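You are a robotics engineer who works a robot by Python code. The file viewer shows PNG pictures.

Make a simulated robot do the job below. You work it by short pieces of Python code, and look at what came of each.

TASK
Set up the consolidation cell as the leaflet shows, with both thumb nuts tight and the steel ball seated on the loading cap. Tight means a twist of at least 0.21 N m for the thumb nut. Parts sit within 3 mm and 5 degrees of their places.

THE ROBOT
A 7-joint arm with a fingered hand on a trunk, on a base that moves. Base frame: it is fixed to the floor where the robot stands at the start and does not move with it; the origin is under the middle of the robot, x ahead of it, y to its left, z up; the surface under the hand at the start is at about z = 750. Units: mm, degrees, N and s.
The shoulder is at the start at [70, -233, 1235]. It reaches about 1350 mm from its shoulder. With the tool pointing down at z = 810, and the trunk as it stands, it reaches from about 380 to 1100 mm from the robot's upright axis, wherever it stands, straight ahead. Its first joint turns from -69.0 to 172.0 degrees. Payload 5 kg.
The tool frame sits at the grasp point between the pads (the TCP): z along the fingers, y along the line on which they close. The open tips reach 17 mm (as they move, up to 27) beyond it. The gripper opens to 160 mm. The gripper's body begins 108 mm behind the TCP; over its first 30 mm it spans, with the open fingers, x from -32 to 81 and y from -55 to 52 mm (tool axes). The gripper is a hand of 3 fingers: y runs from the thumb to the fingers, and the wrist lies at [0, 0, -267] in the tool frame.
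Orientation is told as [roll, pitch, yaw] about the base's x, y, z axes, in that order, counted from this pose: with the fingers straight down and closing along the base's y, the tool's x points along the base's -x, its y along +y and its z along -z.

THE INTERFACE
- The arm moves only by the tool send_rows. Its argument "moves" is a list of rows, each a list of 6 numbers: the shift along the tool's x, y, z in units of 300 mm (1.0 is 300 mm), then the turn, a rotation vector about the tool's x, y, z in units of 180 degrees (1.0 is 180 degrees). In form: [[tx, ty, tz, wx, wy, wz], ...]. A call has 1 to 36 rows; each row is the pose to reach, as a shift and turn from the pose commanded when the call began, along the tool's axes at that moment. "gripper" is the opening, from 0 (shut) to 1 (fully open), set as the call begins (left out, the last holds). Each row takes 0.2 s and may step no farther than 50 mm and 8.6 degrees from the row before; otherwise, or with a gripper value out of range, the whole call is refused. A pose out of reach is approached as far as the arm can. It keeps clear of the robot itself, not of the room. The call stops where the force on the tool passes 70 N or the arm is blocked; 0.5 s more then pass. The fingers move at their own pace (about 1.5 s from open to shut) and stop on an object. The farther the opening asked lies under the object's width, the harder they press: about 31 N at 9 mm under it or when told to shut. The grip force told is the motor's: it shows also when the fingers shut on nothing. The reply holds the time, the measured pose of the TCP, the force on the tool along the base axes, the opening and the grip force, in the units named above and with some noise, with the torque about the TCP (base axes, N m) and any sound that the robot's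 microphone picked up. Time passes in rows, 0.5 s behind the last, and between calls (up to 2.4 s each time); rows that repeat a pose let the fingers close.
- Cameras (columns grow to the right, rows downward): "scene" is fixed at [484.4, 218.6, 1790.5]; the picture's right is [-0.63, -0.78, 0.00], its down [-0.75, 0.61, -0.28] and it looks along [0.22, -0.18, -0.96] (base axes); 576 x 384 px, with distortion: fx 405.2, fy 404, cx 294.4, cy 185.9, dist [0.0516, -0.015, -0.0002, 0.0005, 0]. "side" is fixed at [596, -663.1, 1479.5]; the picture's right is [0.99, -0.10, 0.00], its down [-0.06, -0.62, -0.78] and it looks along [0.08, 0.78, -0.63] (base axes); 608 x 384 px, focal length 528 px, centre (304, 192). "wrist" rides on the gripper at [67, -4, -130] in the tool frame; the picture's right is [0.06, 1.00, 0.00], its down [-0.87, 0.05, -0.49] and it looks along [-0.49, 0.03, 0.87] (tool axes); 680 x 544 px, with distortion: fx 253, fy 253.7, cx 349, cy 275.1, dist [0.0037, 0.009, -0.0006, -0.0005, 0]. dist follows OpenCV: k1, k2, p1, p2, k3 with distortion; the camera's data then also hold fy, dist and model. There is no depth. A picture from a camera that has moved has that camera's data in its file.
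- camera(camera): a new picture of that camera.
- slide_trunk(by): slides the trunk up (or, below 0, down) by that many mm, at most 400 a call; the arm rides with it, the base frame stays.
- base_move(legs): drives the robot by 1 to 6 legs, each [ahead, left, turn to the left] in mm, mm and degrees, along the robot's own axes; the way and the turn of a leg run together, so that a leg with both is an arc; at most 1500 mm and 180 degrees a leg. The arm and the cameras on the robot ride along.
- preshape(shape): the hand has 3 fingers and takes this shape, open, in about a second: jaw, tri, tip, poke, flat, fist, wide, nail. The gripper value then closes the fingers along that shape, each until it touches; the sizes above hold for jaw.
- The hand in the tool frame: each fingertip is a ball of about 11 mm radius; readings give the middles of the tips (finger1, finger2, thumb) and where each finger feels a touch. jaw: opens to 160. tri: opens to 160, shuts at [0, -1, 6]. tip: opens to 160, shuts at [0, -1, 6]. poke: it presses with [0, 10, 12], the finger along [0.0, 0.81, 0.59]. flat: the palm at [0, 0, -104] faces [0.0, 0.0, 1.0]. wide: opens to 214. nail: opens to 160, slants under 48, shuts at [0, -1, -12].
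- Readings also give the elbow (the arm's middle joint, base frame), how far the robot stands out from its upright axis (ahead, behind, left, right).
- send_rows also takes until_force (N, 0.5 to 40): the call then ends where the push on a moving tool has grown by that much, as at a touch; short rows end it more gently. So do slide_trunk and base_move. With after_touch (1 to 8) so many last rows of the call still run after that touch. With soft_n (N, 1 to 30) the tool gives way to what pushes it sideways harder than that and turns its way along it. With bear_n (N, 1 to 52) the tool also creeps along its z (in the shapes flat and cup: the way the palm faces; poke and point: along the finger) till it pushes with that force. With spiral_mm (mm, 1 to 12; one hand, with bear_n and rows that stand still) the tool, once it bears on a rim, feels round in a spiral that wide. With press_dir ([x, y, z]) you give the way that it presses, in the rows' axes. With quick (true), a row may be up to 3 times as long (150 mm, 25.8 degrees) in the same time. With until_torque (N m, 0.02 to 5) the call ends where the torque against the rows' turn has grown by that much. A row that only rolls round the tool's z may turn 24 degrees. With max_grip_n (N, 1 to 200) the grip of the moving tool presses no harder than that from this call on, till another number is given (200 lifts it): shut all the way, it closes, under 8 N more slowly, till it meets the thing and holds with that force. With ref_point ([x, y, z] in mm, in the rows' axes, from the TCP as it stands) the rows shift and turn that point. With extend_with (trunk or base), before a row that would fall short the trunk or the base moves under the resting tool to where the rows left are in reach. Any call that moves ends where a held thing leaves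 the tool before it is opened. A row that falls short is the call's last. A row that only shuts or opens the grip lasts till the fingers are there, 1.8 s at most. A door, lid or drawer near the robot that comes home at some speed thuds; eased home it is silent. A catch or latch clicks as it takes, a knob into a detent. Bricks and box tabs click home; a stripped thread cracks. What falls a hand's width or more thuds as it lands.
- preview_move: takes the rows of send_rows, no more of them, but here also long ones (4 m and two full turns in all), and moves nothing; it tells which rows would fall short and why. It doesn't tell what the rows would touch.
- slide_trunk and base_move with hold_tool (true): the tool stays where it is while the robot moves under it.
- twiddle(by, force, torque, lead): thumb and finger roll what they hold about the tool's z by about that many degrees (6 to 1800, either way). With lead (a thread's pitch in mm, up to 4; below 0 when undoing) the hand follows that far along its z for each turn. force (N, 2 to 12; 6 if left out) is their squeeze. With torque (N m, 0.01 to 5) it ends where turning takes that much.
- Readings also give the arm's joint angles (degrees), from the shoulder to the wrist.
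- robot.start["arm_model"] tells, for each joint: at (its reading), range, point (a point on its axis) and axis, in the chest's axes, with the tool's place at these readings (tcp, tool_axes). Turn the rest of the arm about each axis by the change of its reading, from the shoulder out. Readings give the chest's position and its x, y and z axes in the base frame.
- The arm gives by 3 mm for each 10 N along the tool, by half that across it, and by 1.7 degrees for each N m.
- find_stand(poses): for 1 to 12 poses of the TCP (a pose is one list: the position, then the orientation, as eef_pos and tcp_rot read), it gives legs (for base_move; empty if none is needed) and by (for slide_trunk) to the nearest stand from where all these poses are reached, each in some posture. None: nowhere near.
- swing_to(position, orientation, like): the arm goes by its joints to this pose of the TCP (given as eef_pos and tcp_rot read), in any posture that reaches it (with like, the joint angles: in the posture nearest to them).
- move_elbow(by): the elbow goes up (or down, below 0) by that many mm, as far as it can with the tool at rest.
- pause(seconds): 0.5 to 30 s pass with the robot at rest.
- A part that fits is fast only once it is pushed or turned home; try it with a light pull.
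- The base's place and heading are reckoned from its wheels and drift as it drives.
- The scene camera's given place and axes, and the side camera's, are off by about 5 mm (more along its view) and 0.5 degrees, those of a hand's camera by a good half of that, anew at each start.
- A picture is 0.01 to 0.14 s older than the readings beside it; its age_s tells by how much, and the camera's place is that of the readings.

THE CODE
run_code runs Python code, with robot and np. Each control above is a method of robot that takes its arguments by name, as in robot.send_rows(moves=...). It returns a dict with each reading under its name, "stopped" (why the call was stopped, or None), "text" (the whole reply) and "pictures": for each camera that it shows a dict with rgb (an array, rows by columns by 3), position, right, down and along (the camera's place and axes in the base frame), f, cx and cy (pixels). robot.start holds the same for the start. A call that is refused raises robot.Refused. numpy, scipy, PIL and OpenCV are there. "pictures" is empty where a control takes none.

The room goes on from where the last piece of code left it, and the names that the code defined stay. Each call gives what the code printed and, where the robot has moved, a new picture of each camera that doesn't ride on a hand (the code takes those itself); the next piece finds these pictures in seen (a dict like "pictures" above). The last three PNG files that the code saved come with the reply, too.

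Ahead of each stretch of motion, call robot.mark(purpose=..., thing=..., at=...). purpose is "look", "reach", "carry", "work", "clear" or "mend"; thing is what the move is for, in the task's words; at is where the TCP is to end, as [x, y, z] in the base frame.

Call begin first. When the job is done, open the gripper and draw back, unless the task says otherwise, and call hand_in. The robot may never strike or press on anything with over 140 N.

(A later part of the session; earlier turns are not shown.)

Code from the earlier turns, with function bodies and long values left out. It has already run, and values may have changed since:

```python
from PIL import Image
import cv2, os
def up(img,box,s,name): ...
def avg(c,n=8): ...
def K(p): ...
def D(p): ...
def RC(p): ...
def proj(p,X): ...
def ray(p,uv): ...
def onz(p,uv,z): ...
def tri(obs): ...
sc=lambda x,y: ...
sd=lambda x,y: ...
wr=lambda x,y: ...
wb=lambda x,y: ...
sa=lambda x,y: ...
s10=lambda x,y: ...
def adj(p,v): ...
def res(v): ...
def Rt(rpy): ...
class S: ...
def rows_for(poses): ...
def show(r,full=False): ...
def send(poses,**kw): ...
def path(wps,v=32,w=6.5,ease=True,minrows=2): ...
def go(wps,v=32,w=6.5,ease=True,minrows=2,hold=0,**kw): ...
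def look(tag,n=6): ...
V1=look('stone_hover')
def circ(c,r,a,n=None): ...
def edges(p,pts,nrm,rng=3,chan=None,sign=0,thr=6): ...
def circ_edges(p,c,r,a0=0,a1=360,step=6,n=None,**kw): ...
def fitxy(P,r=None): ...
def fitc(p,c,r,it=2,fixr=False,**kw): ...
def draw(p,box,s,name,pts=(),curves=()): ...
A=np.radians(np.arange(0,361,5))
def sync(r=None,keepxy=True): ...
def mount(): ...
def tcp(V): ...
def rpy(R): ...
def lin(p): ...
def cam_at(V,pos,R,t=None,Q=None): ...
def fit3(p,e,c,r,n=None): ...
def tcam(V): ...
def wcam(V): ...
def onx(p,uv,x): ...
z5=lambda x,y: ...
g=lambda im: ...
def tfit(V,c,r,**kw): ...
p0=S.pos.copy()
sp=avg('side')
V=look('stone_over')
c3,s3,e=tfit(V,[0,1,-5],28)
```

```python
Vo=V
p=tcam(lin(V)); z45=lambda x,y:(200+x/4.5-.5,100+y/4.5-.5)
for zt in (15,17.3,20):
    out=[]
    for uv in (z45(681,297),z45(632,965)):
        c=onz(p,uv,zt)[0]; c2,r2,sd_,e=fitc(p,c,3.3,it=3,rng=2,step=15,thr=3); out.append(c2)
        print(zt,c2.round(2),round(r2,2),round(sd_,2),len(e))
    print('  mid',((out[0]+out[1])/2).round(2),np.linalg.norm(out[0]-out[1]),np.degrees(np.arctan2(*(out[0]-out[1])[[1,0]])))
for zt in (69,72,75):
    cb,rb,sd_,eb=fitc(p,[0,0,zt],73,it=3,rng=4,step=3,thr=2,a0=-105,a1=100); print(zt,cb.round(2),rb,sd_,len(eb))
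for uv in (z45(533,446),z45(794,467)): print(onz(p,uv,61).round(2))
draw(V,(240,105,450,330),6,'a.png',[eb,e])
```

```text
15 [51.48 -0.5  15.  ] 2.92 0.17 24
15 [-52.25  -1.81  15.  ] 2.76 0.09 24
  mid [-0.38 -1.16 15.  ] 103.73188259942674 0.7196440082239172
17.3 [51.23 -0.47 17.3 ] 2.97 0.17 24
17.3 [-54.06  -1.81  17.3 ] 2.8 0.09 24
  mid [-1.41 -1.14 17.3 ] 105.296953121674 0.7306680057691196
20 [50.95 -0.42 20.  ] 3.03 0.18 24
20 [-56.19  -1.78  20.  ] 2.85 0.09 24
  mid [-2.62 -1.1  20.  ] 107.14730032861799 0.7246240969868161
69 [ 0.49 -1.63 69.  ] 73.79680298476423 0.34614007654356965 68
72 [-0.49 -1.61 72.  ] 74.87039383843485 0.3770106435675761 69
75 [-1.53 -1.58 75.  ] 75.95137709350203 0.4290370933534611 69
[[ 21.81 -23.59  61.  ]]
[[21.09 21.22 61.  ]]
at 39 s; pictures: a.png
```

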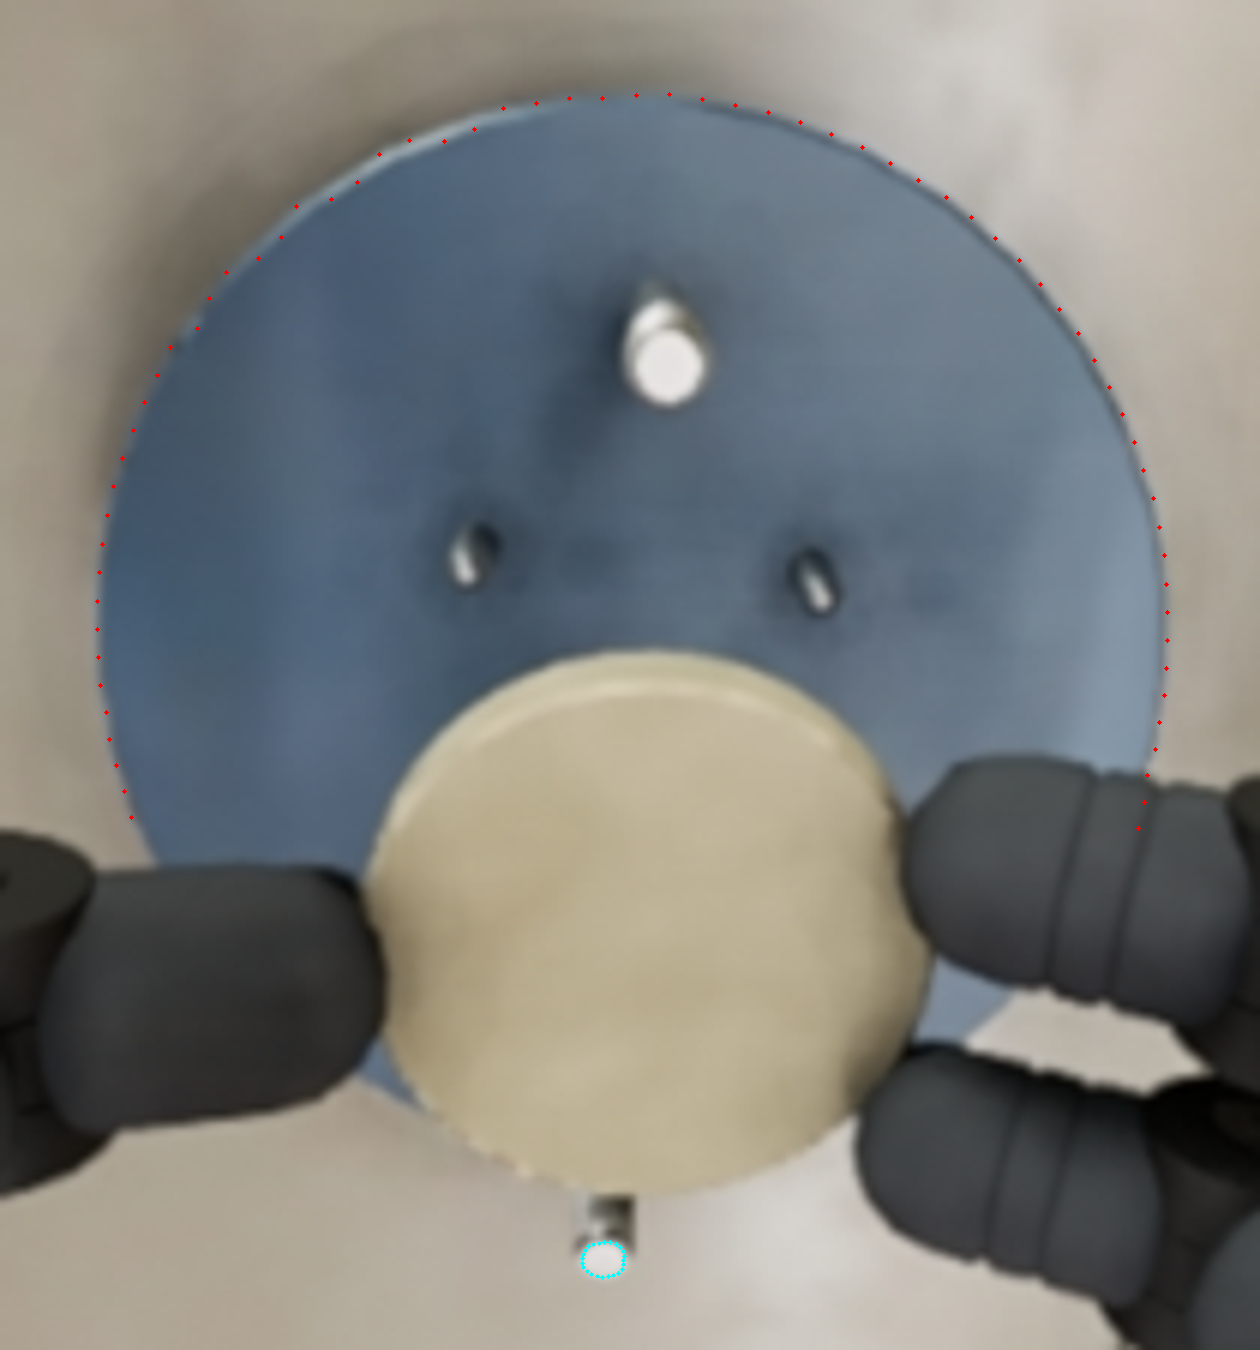

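```python
d=S.R@np.array([-0.8,-1.9,0]); p=S.pos+d
go([[p[0],p[1],798,-50.3]],v=14)
V=look('stone_near'); c3,s3,e=tfit(V,[0,1,-5],28); print(c3,s3)
pc=tcam(lin(V))
for zt in (19,21,23):
    cb,rb,sd_,eb=fitc(pc,[0,0,zt],75,it=3,rng=5,step=3,thr=2,a0=-70,a1=68); print(zt,cb.round(2),rb,sd_,len(eb))
    print(fitc(pc,[0,0,zt],75,it=3,rng=5,step=3,thr=2,a0=-70,a1=68,fixr=True)[0])
zs=15.4-(850-798)
c2,r2,sd_,e2=fitc(pc,[52,1,zs],3,it=3,rng=4,step=15,thr=3); print(c2,r2,sd_)
draw(V,(200,100,500,400),4.5,'a.png',[e,eb,e2],[circ([0.2+22.3,0.6+s*22.3,21],2.5,A) for s in (1,-1)]+[circ([0.2+22.3,0.6+s*22.3,10],2.5,A) for s in (1,-1)])
```

```text
time_s: 40.1 | eef_pos: [700.4, -1.2, 798.1] | tcp_rot: [0.1, 0.2, -50.3] | contact_force: [0.4, -0.4, -0.5] | moment: [0.0, 0.0, -0.01] | width: 46.5 | grasp_force: 5.1 | shape: nail | fingertips: [[14.9, 32.5, -10.2], [-14.4, 33.5, -11.2], [1.0, -35.9, -13.3]] | touch: [[9.5, 26.8, -0.8], [-9.5, 28.1, -0.7], [1.9, -26.4, -2.0]] | joint angles: [100.5, 19.5, -113.2, 105.9, -68.4, 4.0, 135.4] | joints allow a turn about the tool's z of: [40.0, -320.0]
[ 0.01664349  0.072412   -4.32732544] 0.19534839033650267
19 [ 1.71  0.92 19.  ] 73.89134474383692 0.15455473380077114 46
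[ 0.42273698  0.90992328 19.        ]
21 [ 0.86  0.97 21.  ] 74.83637757793697 0.15787456115826867 46
[ 0.67442814  0.97210066 21.        ]
23 [1.00e-02 1.01e+00 2.30e+01] 75.78546234177846 0.15856990910853874 46
[ 0.93303647  0.99248578 23.        ]
[ 52.85369923   1.49538369 -36.6       ] 2.9557572099994864 0.12873969512967992
at 40 s; pictures: scene, side, a.png
```

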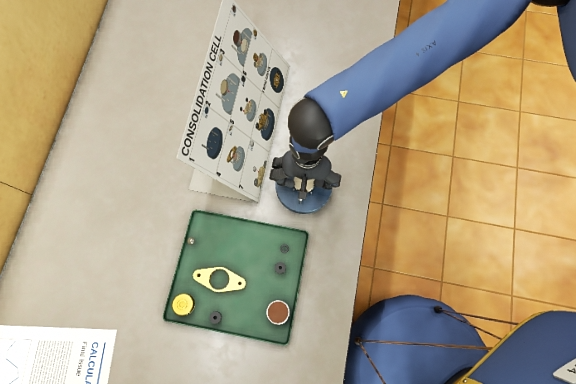

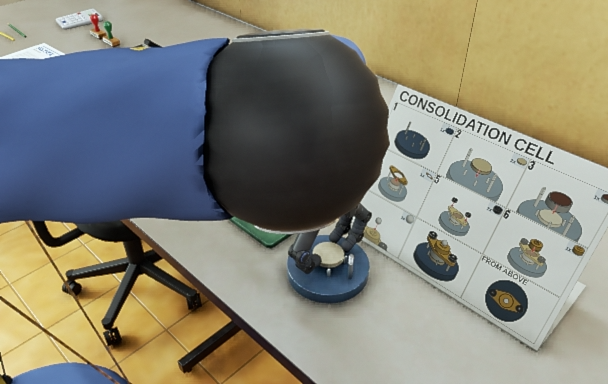

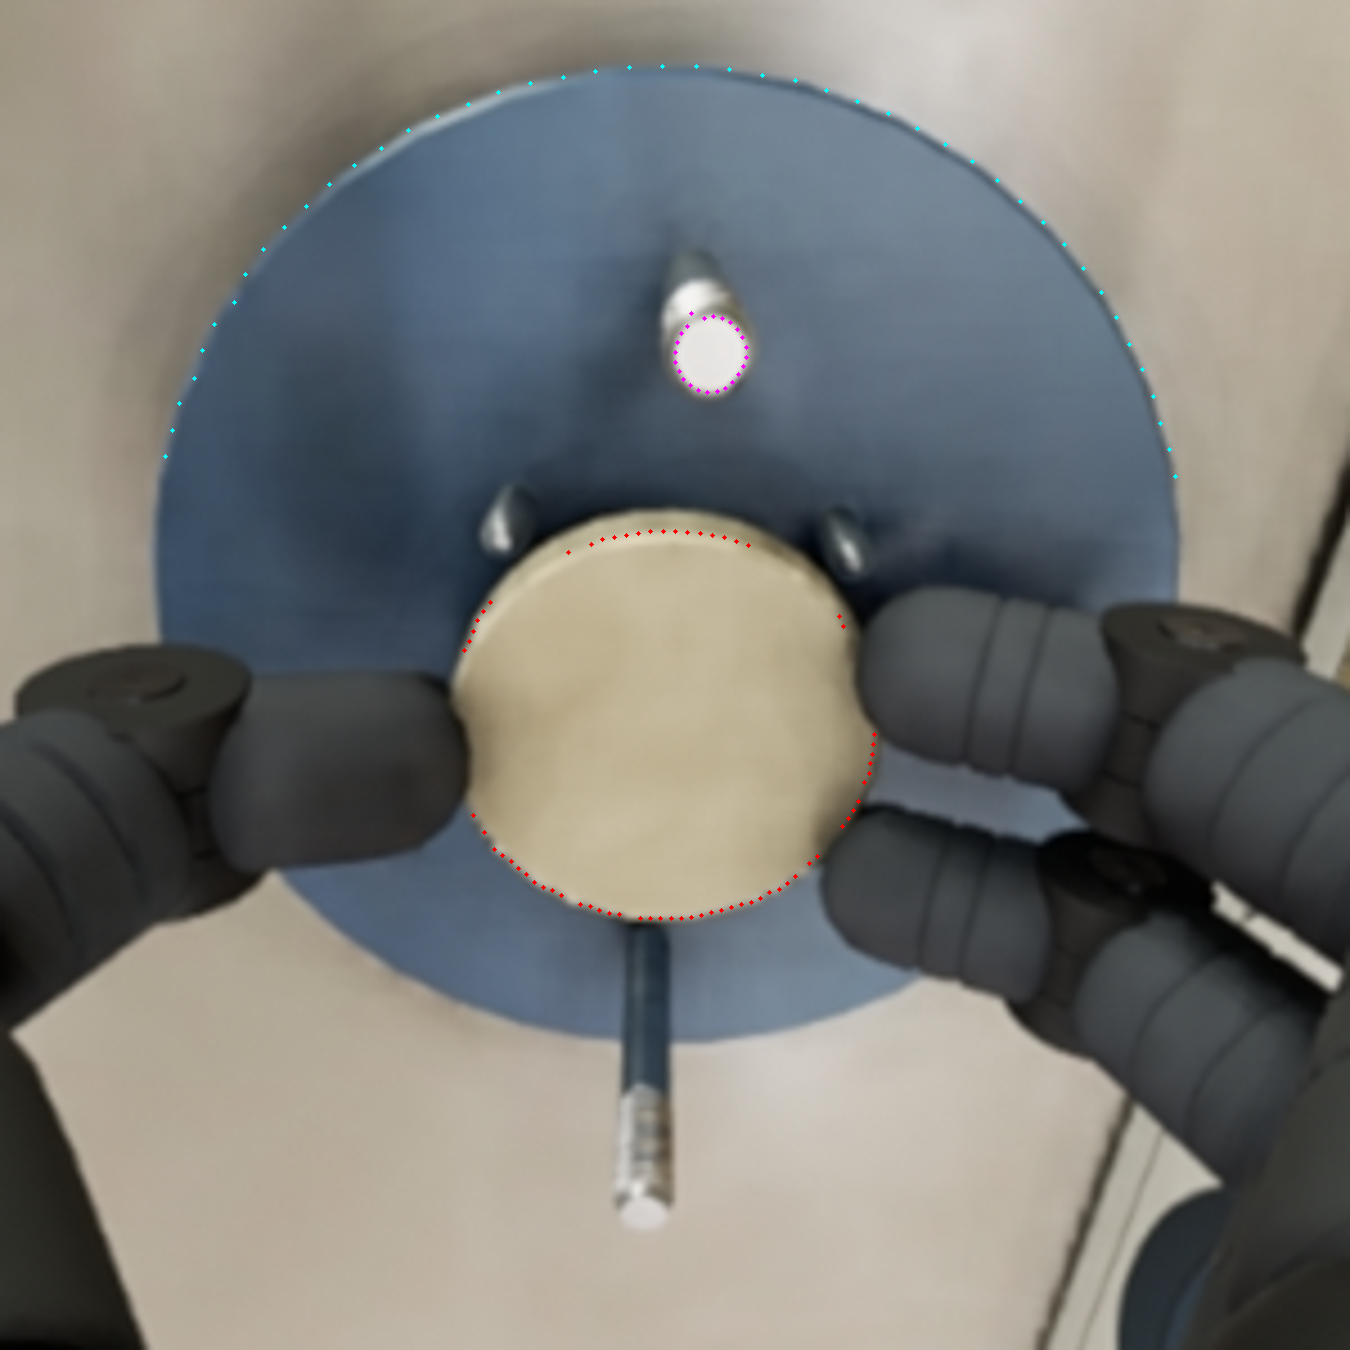

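```python
d=S.R@np.array([0.5,0.5,0]); p=S.pos+d; p0=S.pos.copy()
ps=[(np.array([p[0],p[1],z]),S.R) for z in np.arange(795,777.9,-2.0)]
send(ps,until_force=2.0)
V=look('stone_down'); c3,s3,e=tfit(V,[0,1,-5],28); print(c3,s3)
pc=tcam(lin(V)); zt=S.last['eef_pos'][2]-777
cb,rb,sd_,eb=fitc(pc,[0.3,0.5,zt],75,it=3,rng=5,step=3,thr=2,a0=-70,a1=60); print(zt,cb.round(2),rb,sd_,len(eb))
draw(V,(200,100,500,400),4.5,'a.png',[e,eb])
sp=avg('side'); up(sp['rgb'],(280,210,380,310),10,'b.png')
```

```text
time_s: 42.4 | eef_pos: [700.7, -0.9, 782.6] | tcp_rot: [0.2, 0.2, -50.3] | contact_force: [0.3, 0.6, -0.2] | moment: [0.01, 0.0, -0.03] | width: 46.5 | grasp_force: 5.2 | shape: nail | fingertips: [[14.9, 33.3, -11.8], [-14.4, 33.5, -11.2], [1.0, -35.9, -13.3]] | touch: [[11.8, 26.2, -3.6], [-11.2, 26.3, -2.1], [1.4, -27.2, -1.8]] | joint angles: [99.3, 19.3, -113.5, 105.3, -68.0, 2.9, 135.1] | joints allow a turn about the tool's z of: [40.0, -320.0] | stopped in row 9: the force on the tool changed by as much as was asked; the commanded pose now lies on the row's line, as far along as the tool got
[ 0.05862333  0.16697825 -4.41820907] 0.17600543147565664
5.600000000000023 [ 0.07 -0.11  5.6 ] 74.79314320059378 0.07236069999723219 44
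at 42 s; pictures: scene, side, a.png, b.png
```

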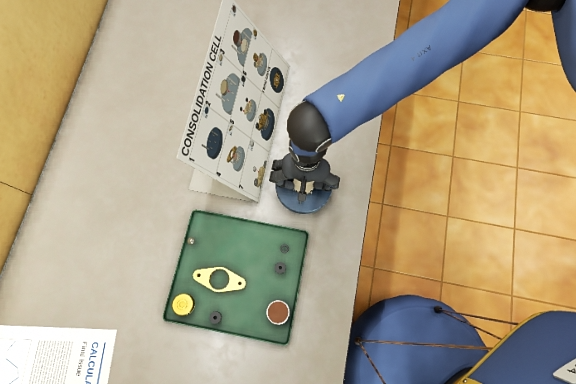

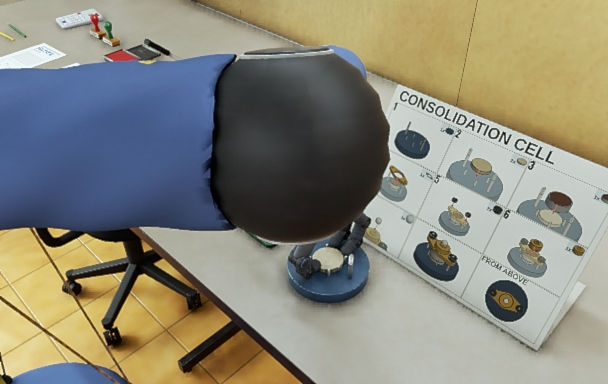

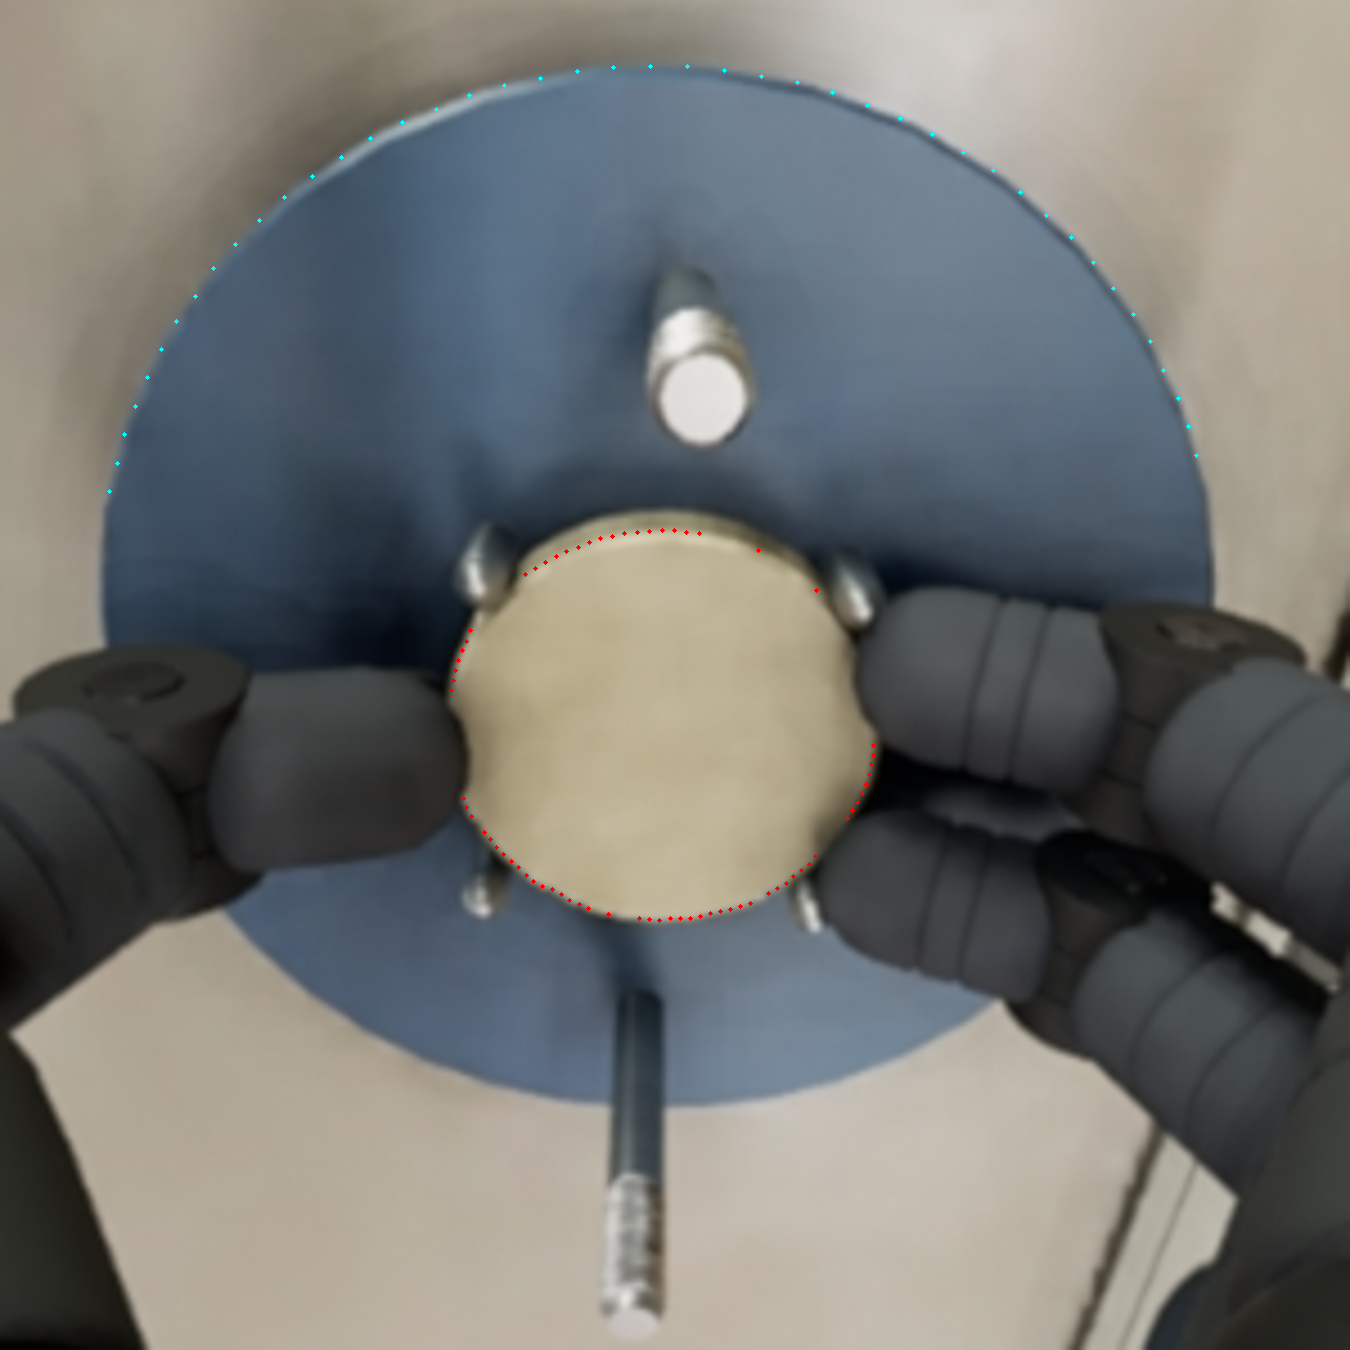

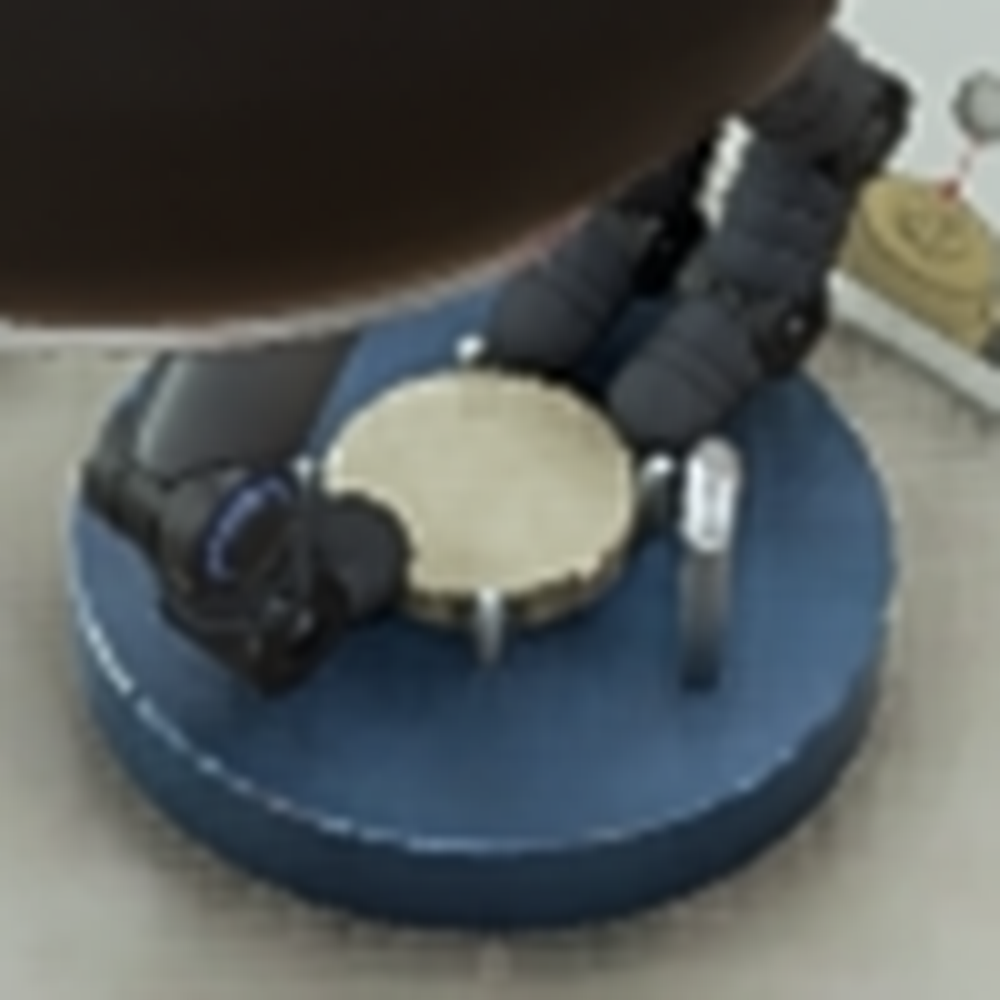

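```python
sync()
robot.mark(purpose='clear',thing='porous stone',at=[690,30,870])
p0=S.pos.copy()
ps=[(p0+[0,0,d],S.R) for d in (0.3,1,3,8)]
S.pos=p0+[0,0,8]; ps+=path([[p0[0],p0[1],835,-50.3],[690,25,875,-42]],v=22); S.pos=p0
send(ps,gripper=53/160)
V=look('stone_left')
up(V['rgb'],(200,100,500,400),4,'a.png')
```

```text
time_s: 46.1 | eef_pos: [688.4, 25.9, 874.3] | tcp_rot: [0.2, -0.1, -41.8] | contact_force: [-0.5, 0.2, 0.2] | moment: [-0.02, 0.01, 0.01] | width: 52.2 | grasp_force: 0.0 | shape: nail | fingertips: [[14.9, 36.5, -7.7], [-15.7, 37.4, -7.7], [-0.2, -37.8, -10.9]] | joint angles: [108.2, 17.2, -113.0, 108.3, -68.2, 10.7, 131.7] | joints allow a turn about the tool's z of: [40.0, -310.0]
at 46 s; pictures: scene, side, a.png
```

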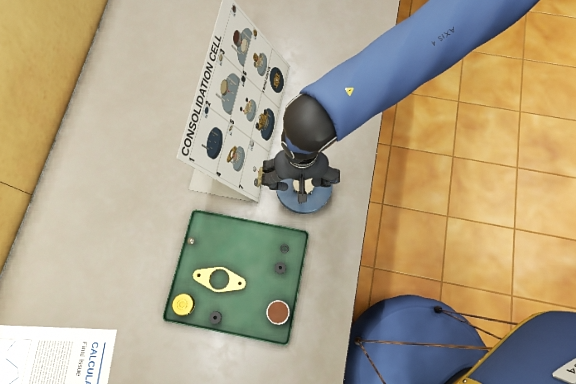

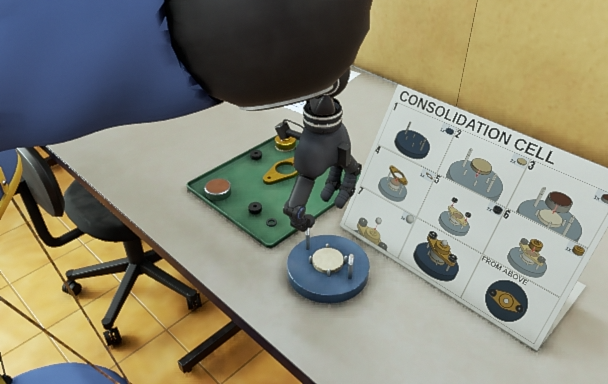

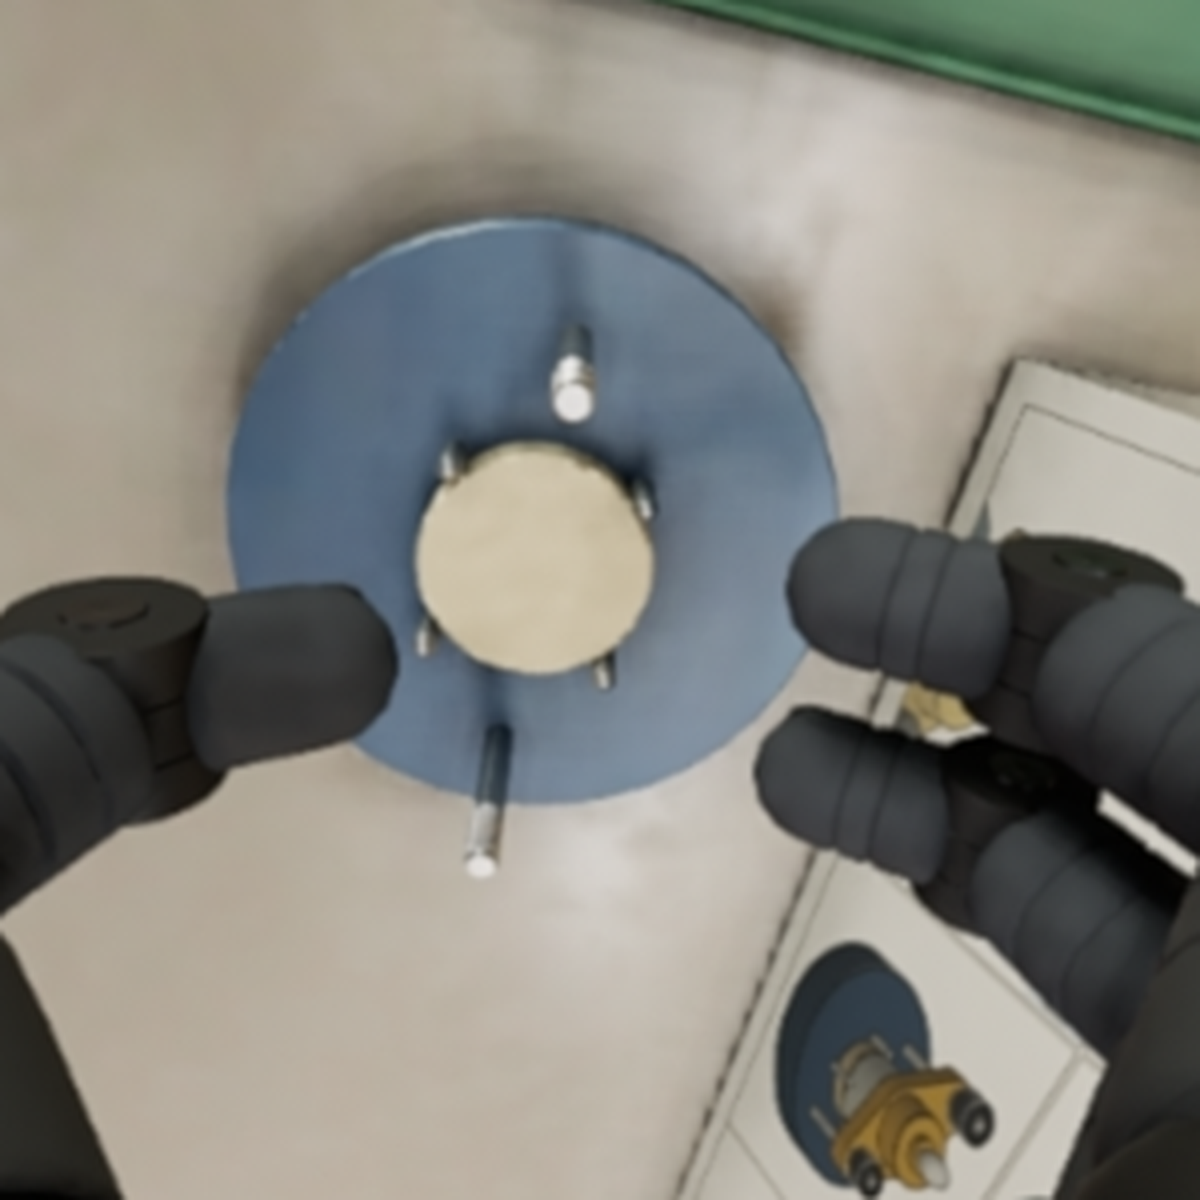

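```python
pw=wcam(lin(V))
c2,r2,sd_,e=fitc(pw,[700.7,-0.9,786],28,it=3,rng=4,step=3,thr=3); print('stone',c2,r2,sd_,fit3(pw,e,c2,28))
cb,rb,sd_,eb=fitc(pw,[700.7,-0.9,777],75,it=3,rng=4,step=3,thr=2,a0=70,a1=190); print('base',cb,rb,sd_)
up(V['rgb'],(340,260,560,470),5,'a.png')
robot.mark(purpose='reach',thing='specimen ring',at=[494,253.5,773])
show(robot.preshape(shape='tip'))
go([[560,190,860,15],[494,253.5,815,35]],v=30,gripper=0.45)
V=look('ring_hover')
up(V['rgb'],(0,0,680,544),2,'b.png')
```

```text
stone [698.42117025   1.16374899 786.        ] 27.683863763019232 0.42144133436906067 (array([6.99088189e+02, 4.59196517e-01, 7.83584422e+02]), np.float64(0.4277590953391823))
base [6.98534446e+02 4.50902314e-01 7.77000000e+02] 74.55963610737666 0.6669874040990751
time_s: 47.0 | eef_pos: [688.4, 25.9, 874.4] | tcp_rot: [0.2, -0.1, -41.8] | contact_force: [-0.5, -0.1, -0.9] | moment: [0.01, 0.0, 0.01] | width: 149.4 | grasp_force: 0.1 | shape: tip | fingertips: [[14.8, 88.8, 7.0], [-15.4, 86.8, 6.5], [-0.5, -89.6, 4.8]] | joint angles: [108.2, 17.2, -113.0, 108.3, -68.2, 10.7, 131.7]
time_s: 51.1 | eef_pos: [492.6, 253.1, 814.4] | tcp_rot: [-0.4, 0.0, 34.8] | contact_force: [-0.5, -1.0, 0.6] | moment: [0.0, -0.02, 0.02] | width: 72.0 | grasp_force: 0.0 | shape: tip | fingertips: [[14.7, 46.3, 5.9], [-14.2, 46.5, 6.2], [-0.4, -48.3, 5.4]] | joint angles: [107.4, -9.6, -112.5, 110.6, -60.9, 7.2, 83.9] | joints allow a turn about the tool's z of: [90.0, -190.0]
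at 51 s; pictures: scene, side, a.png, b.png
```

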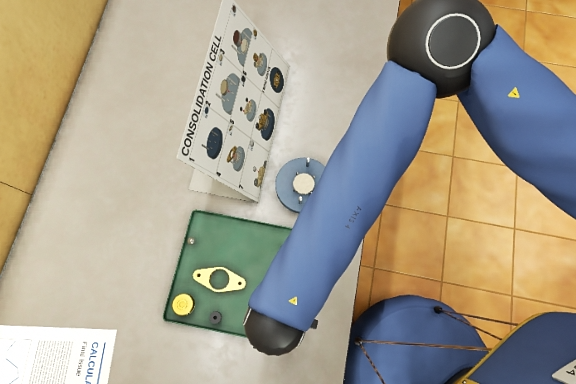

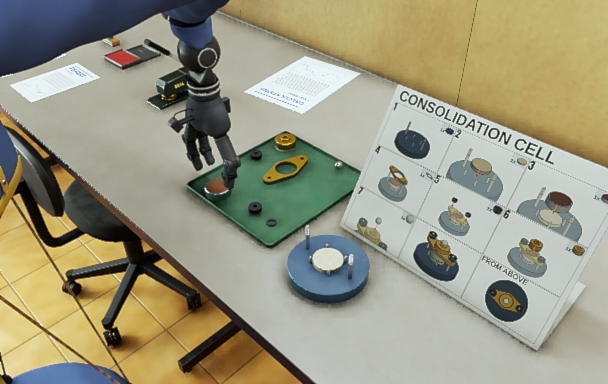

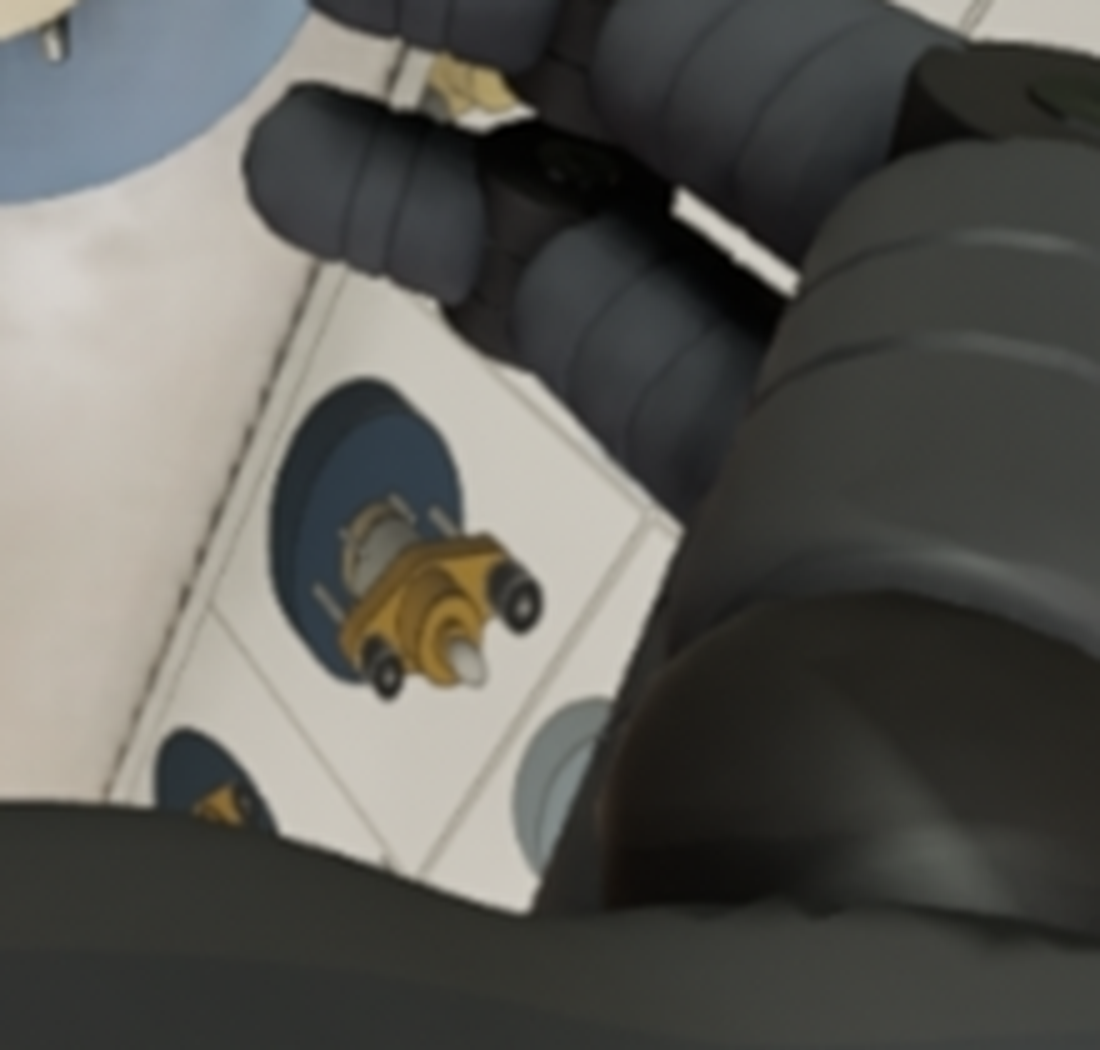

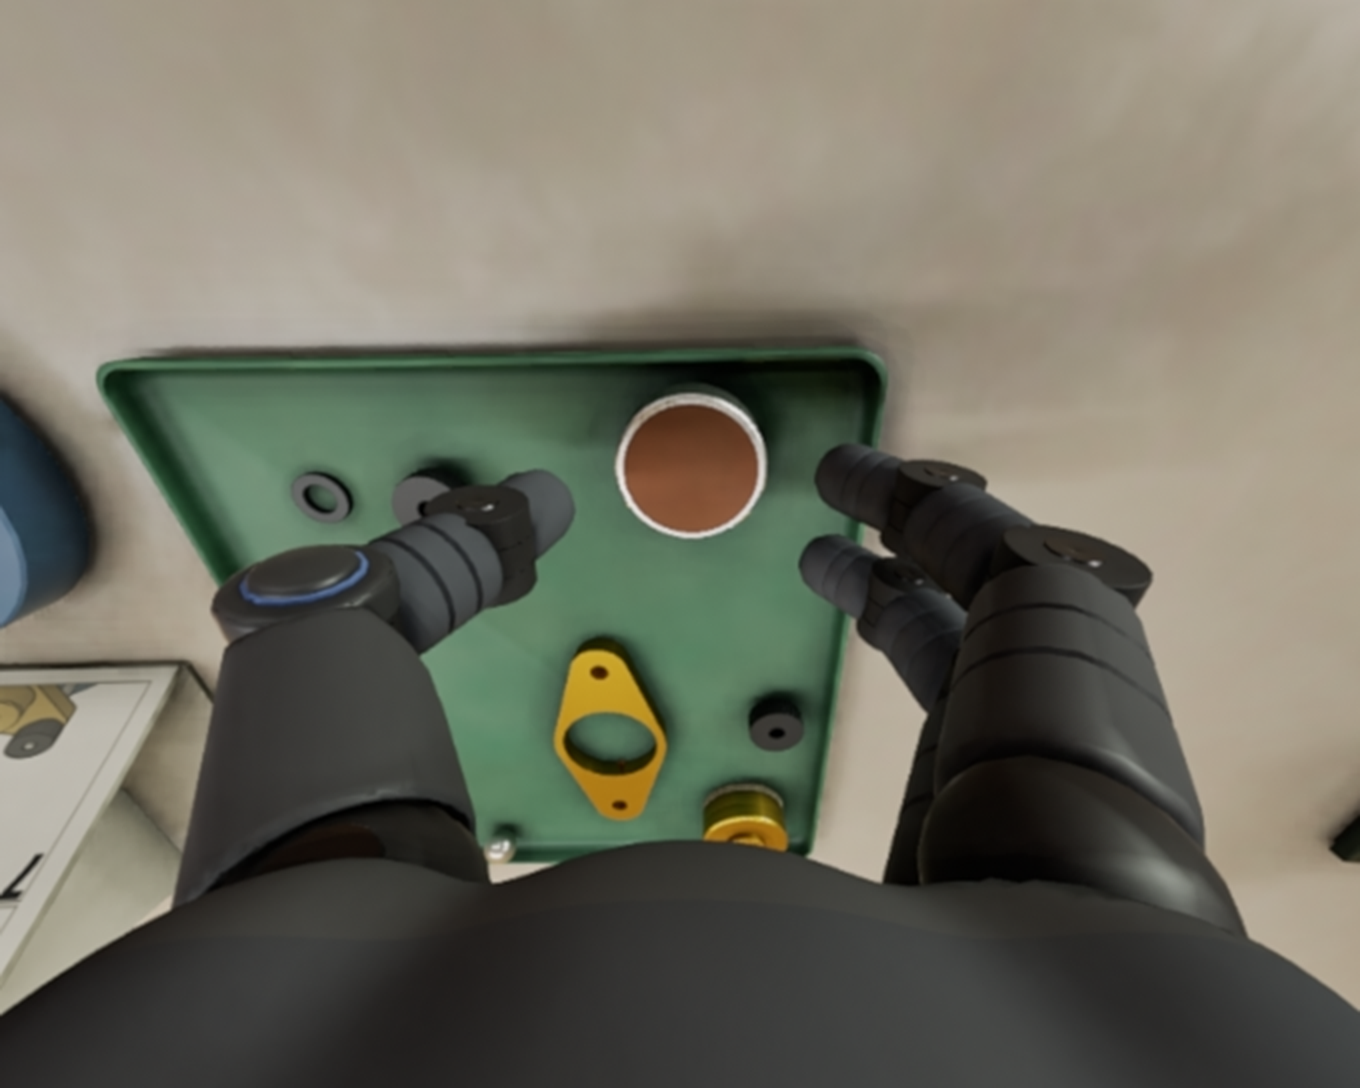

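```python
pc=tcam(lin(V))
for z in (38,40,42):
    c_o,r_o,sd_,e=fitc(pc,[0,0,z],28,it=3,rng=3,step=4,thr=5,chan=[0,0,1],sign=-1); 
    c_i,r_i,sd2,e2=fitc(pc,[0,0,z],25,it=3,rng=3,step=4,thr=5,chan=[0,0,1],sign=1); print(z,c_o.round(2),round(r_o,2),round(sd_,2),c_i.round(2),round(r_i,2),round(sd2,2))
print('rim',onz(pc,[(443,185),(438,225),(428,280),(345,178)],814.4-762).round(1))
draw(V,(260,160,460,420),5,'a.png',[e,e2])
# plate from the earlier hover picture
pw=wcam(lin(V1))
hs=[fitc(pw,c,4.3,it=3,rng=2.5,step=15,thr=3) for c in ([605.8,283,763.5],[685.6,349,763.5])]
print([(h[0].round(2),round(h[1],2)) for h in hs], np.linalg.norm(hs[0][0]-hs[1][0]))
PC=(hs[0][0]+hs[1][0])/2; ax=(hs[1][0]-hs[0][0]); ax/=np.linalg.norm(ax); print(PC,np.degrees(np.arctan2(ax[1],ax[0])))
ay=np.array([-ax[1],ax[0],0])
g=np.arange(-80,80.01,0.125); gy=np.arange(-45,45.01,0.125)
X=PC+g[None,:,None]*ax+gy[::-1,None,None]*ay
uv=proj(pw,X.reshape(-1,3)).reshape(len(gy),len(g),2).astype(np.float32)
im=cv2.remap(V1['rgb'],uv[...,0],uv[...,1],cv2.INTER_CUBIC)
for k in range(-80,81,10): cv2.line(im,((k+80)*8,0),((k+80)*8,720),(255,255,255),1)
for k in range(-40,41,10): cv2.line(im,(0,(45-k)*8),(1280,(45-k)*8),(255,255,255),1)
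Image.fromarray(im).save('b.png')
```

```text
38 [ 2.46 -1.25 38.  ] 27.3 0.28 [ 1.86 -1.36 38.  ] 24.75 0.07
40 [ 1.71 -1.24 40.  ] 27.61 0.28 [ 1.11 -1.34 40.  ] 25.03 0.07
42 [ 0.97 -1.23 42.  ] 27.92 0.28 [ 0.35 -1.34 42.  ] 25.31 0.07
rim [[ 38.9  66.5  52.4]
 [  9.6  69.9  52.4]
 [-39.5  72.9  52.4]
 [ 39.3  -3.6  52.4]]
[(array([604.19, 283.91, 763.5 ]), np.float64(4.69)), (array([684.93, 350.58, 763.5 ]), np.float64(4.61))] 104.70743007308896
[644.56391851 317.24851732 763.5       ] 39.54764657276594
at 51 s; pictures: a.png, b.png
```

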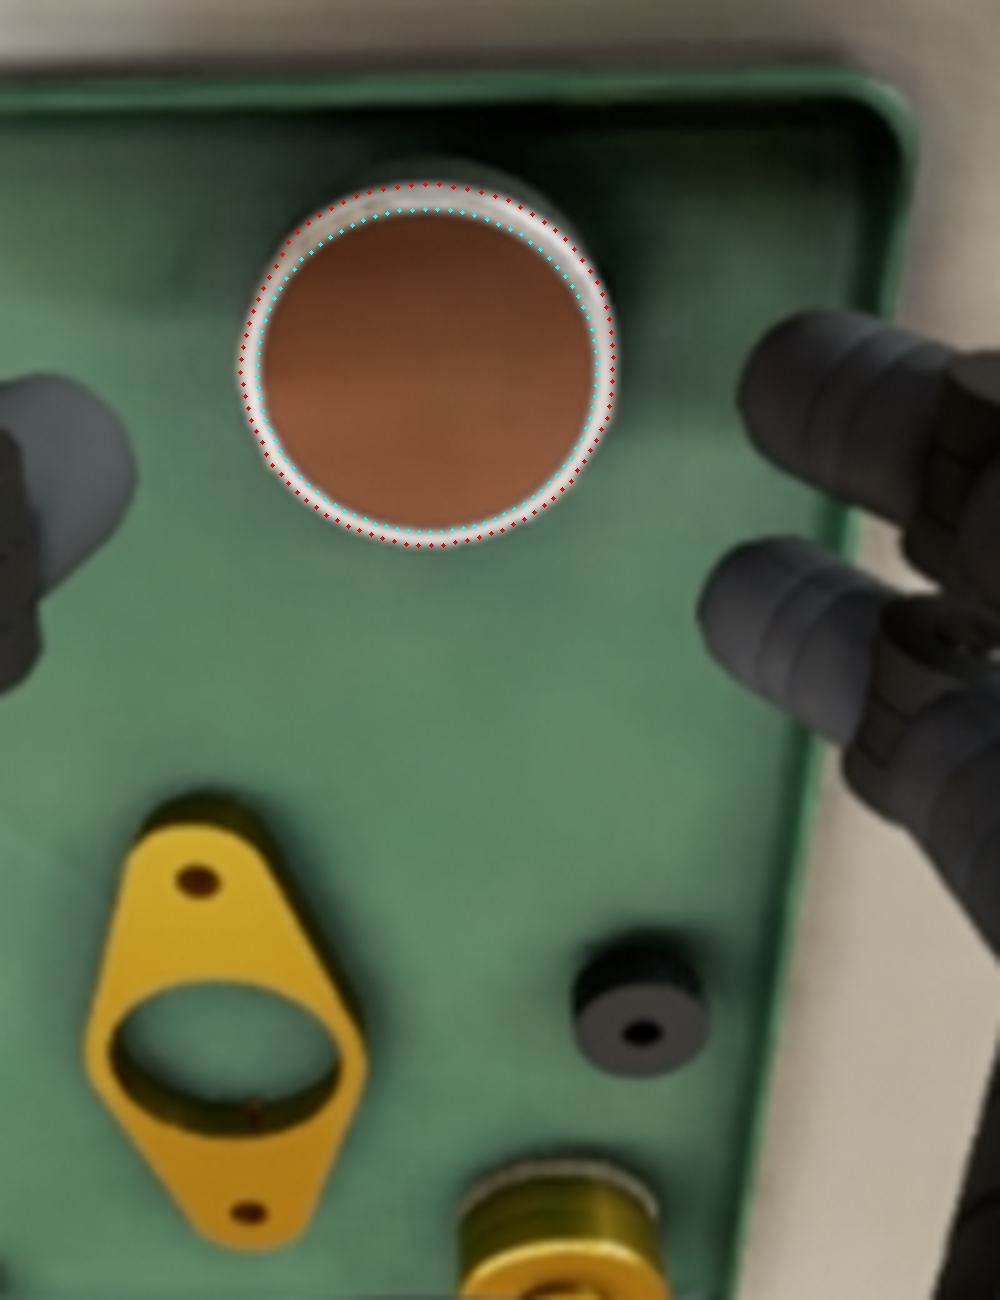

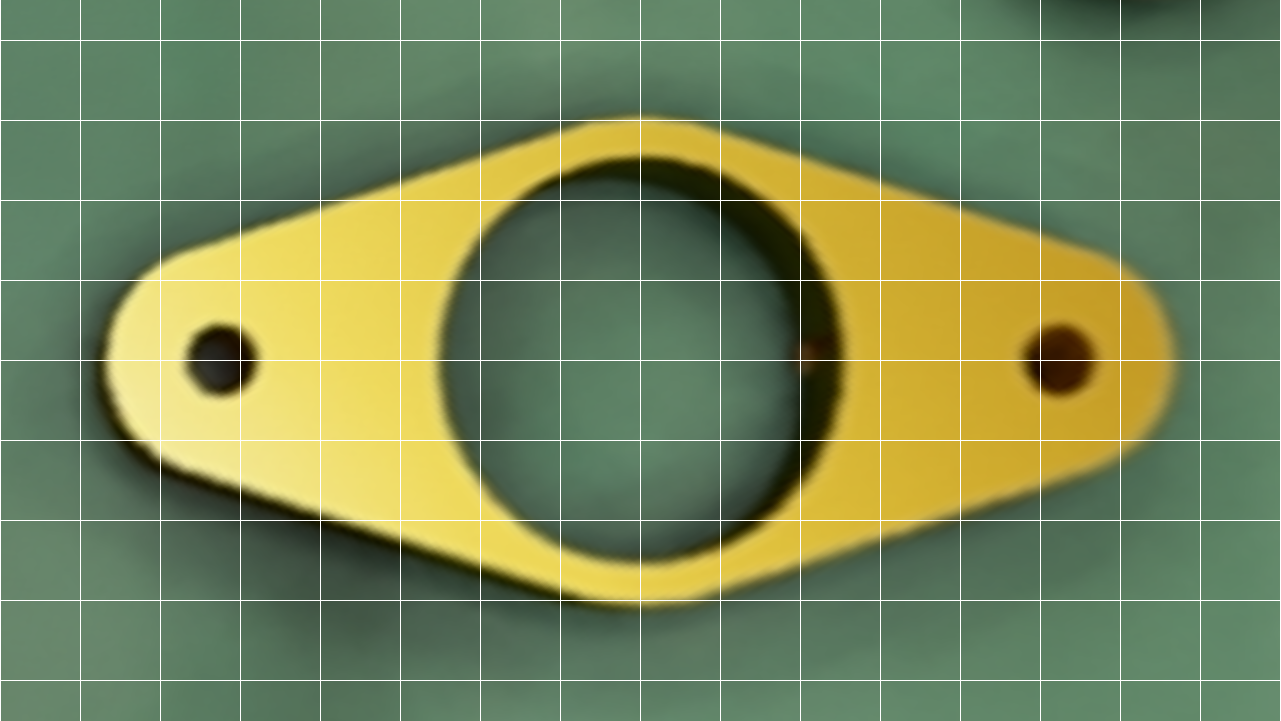

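```python
d=S.R@np.array([1.1,-1.9,0]); p=S.pos+d
go([[p[0],p[1],774.3,35]],v=12,gripper=0.41)
go([[*S.pos,35]],minrows=2,gripper=45/160)
V=look('ring_grip')
def ringfit(V,z):
    pc=tcam(lin(V)); c,r,sd_,e=fitc(pc,[0,0.5,z],25,it=3,rng=3,step=4,thr=4,chan=[0,0,1],sign=1)
    c3,s3=fit3(pc,e,c,25.03); return c3,s3,e
c3,s3,e=ringfit(V,0); print(c3,s3)
draw(V,(220,160,480,360),5,'a.png',[e])
```

```text
time_s: 52.5 | eef_pos: [492.7, 251.6, 774.8] | tcp_rot: [-0.4, 0.0, 34.8] | contact_force: [0.2, -0.1, 0.3] | moment: [0.06, -0.04, 0.0] | width: 65.4 | grasp_force: 0.1 | shape: tip | fingertips: [[14.5, 43.9, 6.3], [-14.9, 42.8, 5.7], [0.3, -45.5, 5.4]] | joint angles: [104.3, -10.4, -115.3, 109.4, -59.7, 4.3, 83.0] | joints allow a turn about the tool's z of: [90.0, -180.0]
time_s: 54.0 | eef_pos: [492.8, 251.6, 775.0] | tcp_rot: [-0.3, 0.0, 34.8] | contact_force: [0.9, -1.2, 0.1] | mean force: [-0.1, -0.2, 0.15] | moment: [0.06, 0.05, 0.02] | width: 48.7 | grasp_force: 13.8 | shape: tip | fingertips: [[14.8, 34.7, 5.6], [-15.3, 35.2, 6.3], [-0.4, -34.6, 4.2]] | touch: [[12.0, 28.2, 5.9], [-12.3, 27.7, 5.7], [1.5, -25.0, 3.5]] | joint angles: [104.3, -10.4, -115.3, 109.4, -59.7, 4.2, 83.0] | joints allow a turn about the tool's z of: [90.0, -180.0]
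[-0.03577961  2.2513859   0.04140986] 0.07677611203560025
at 54 s; pictures: scene, side, a.png
```

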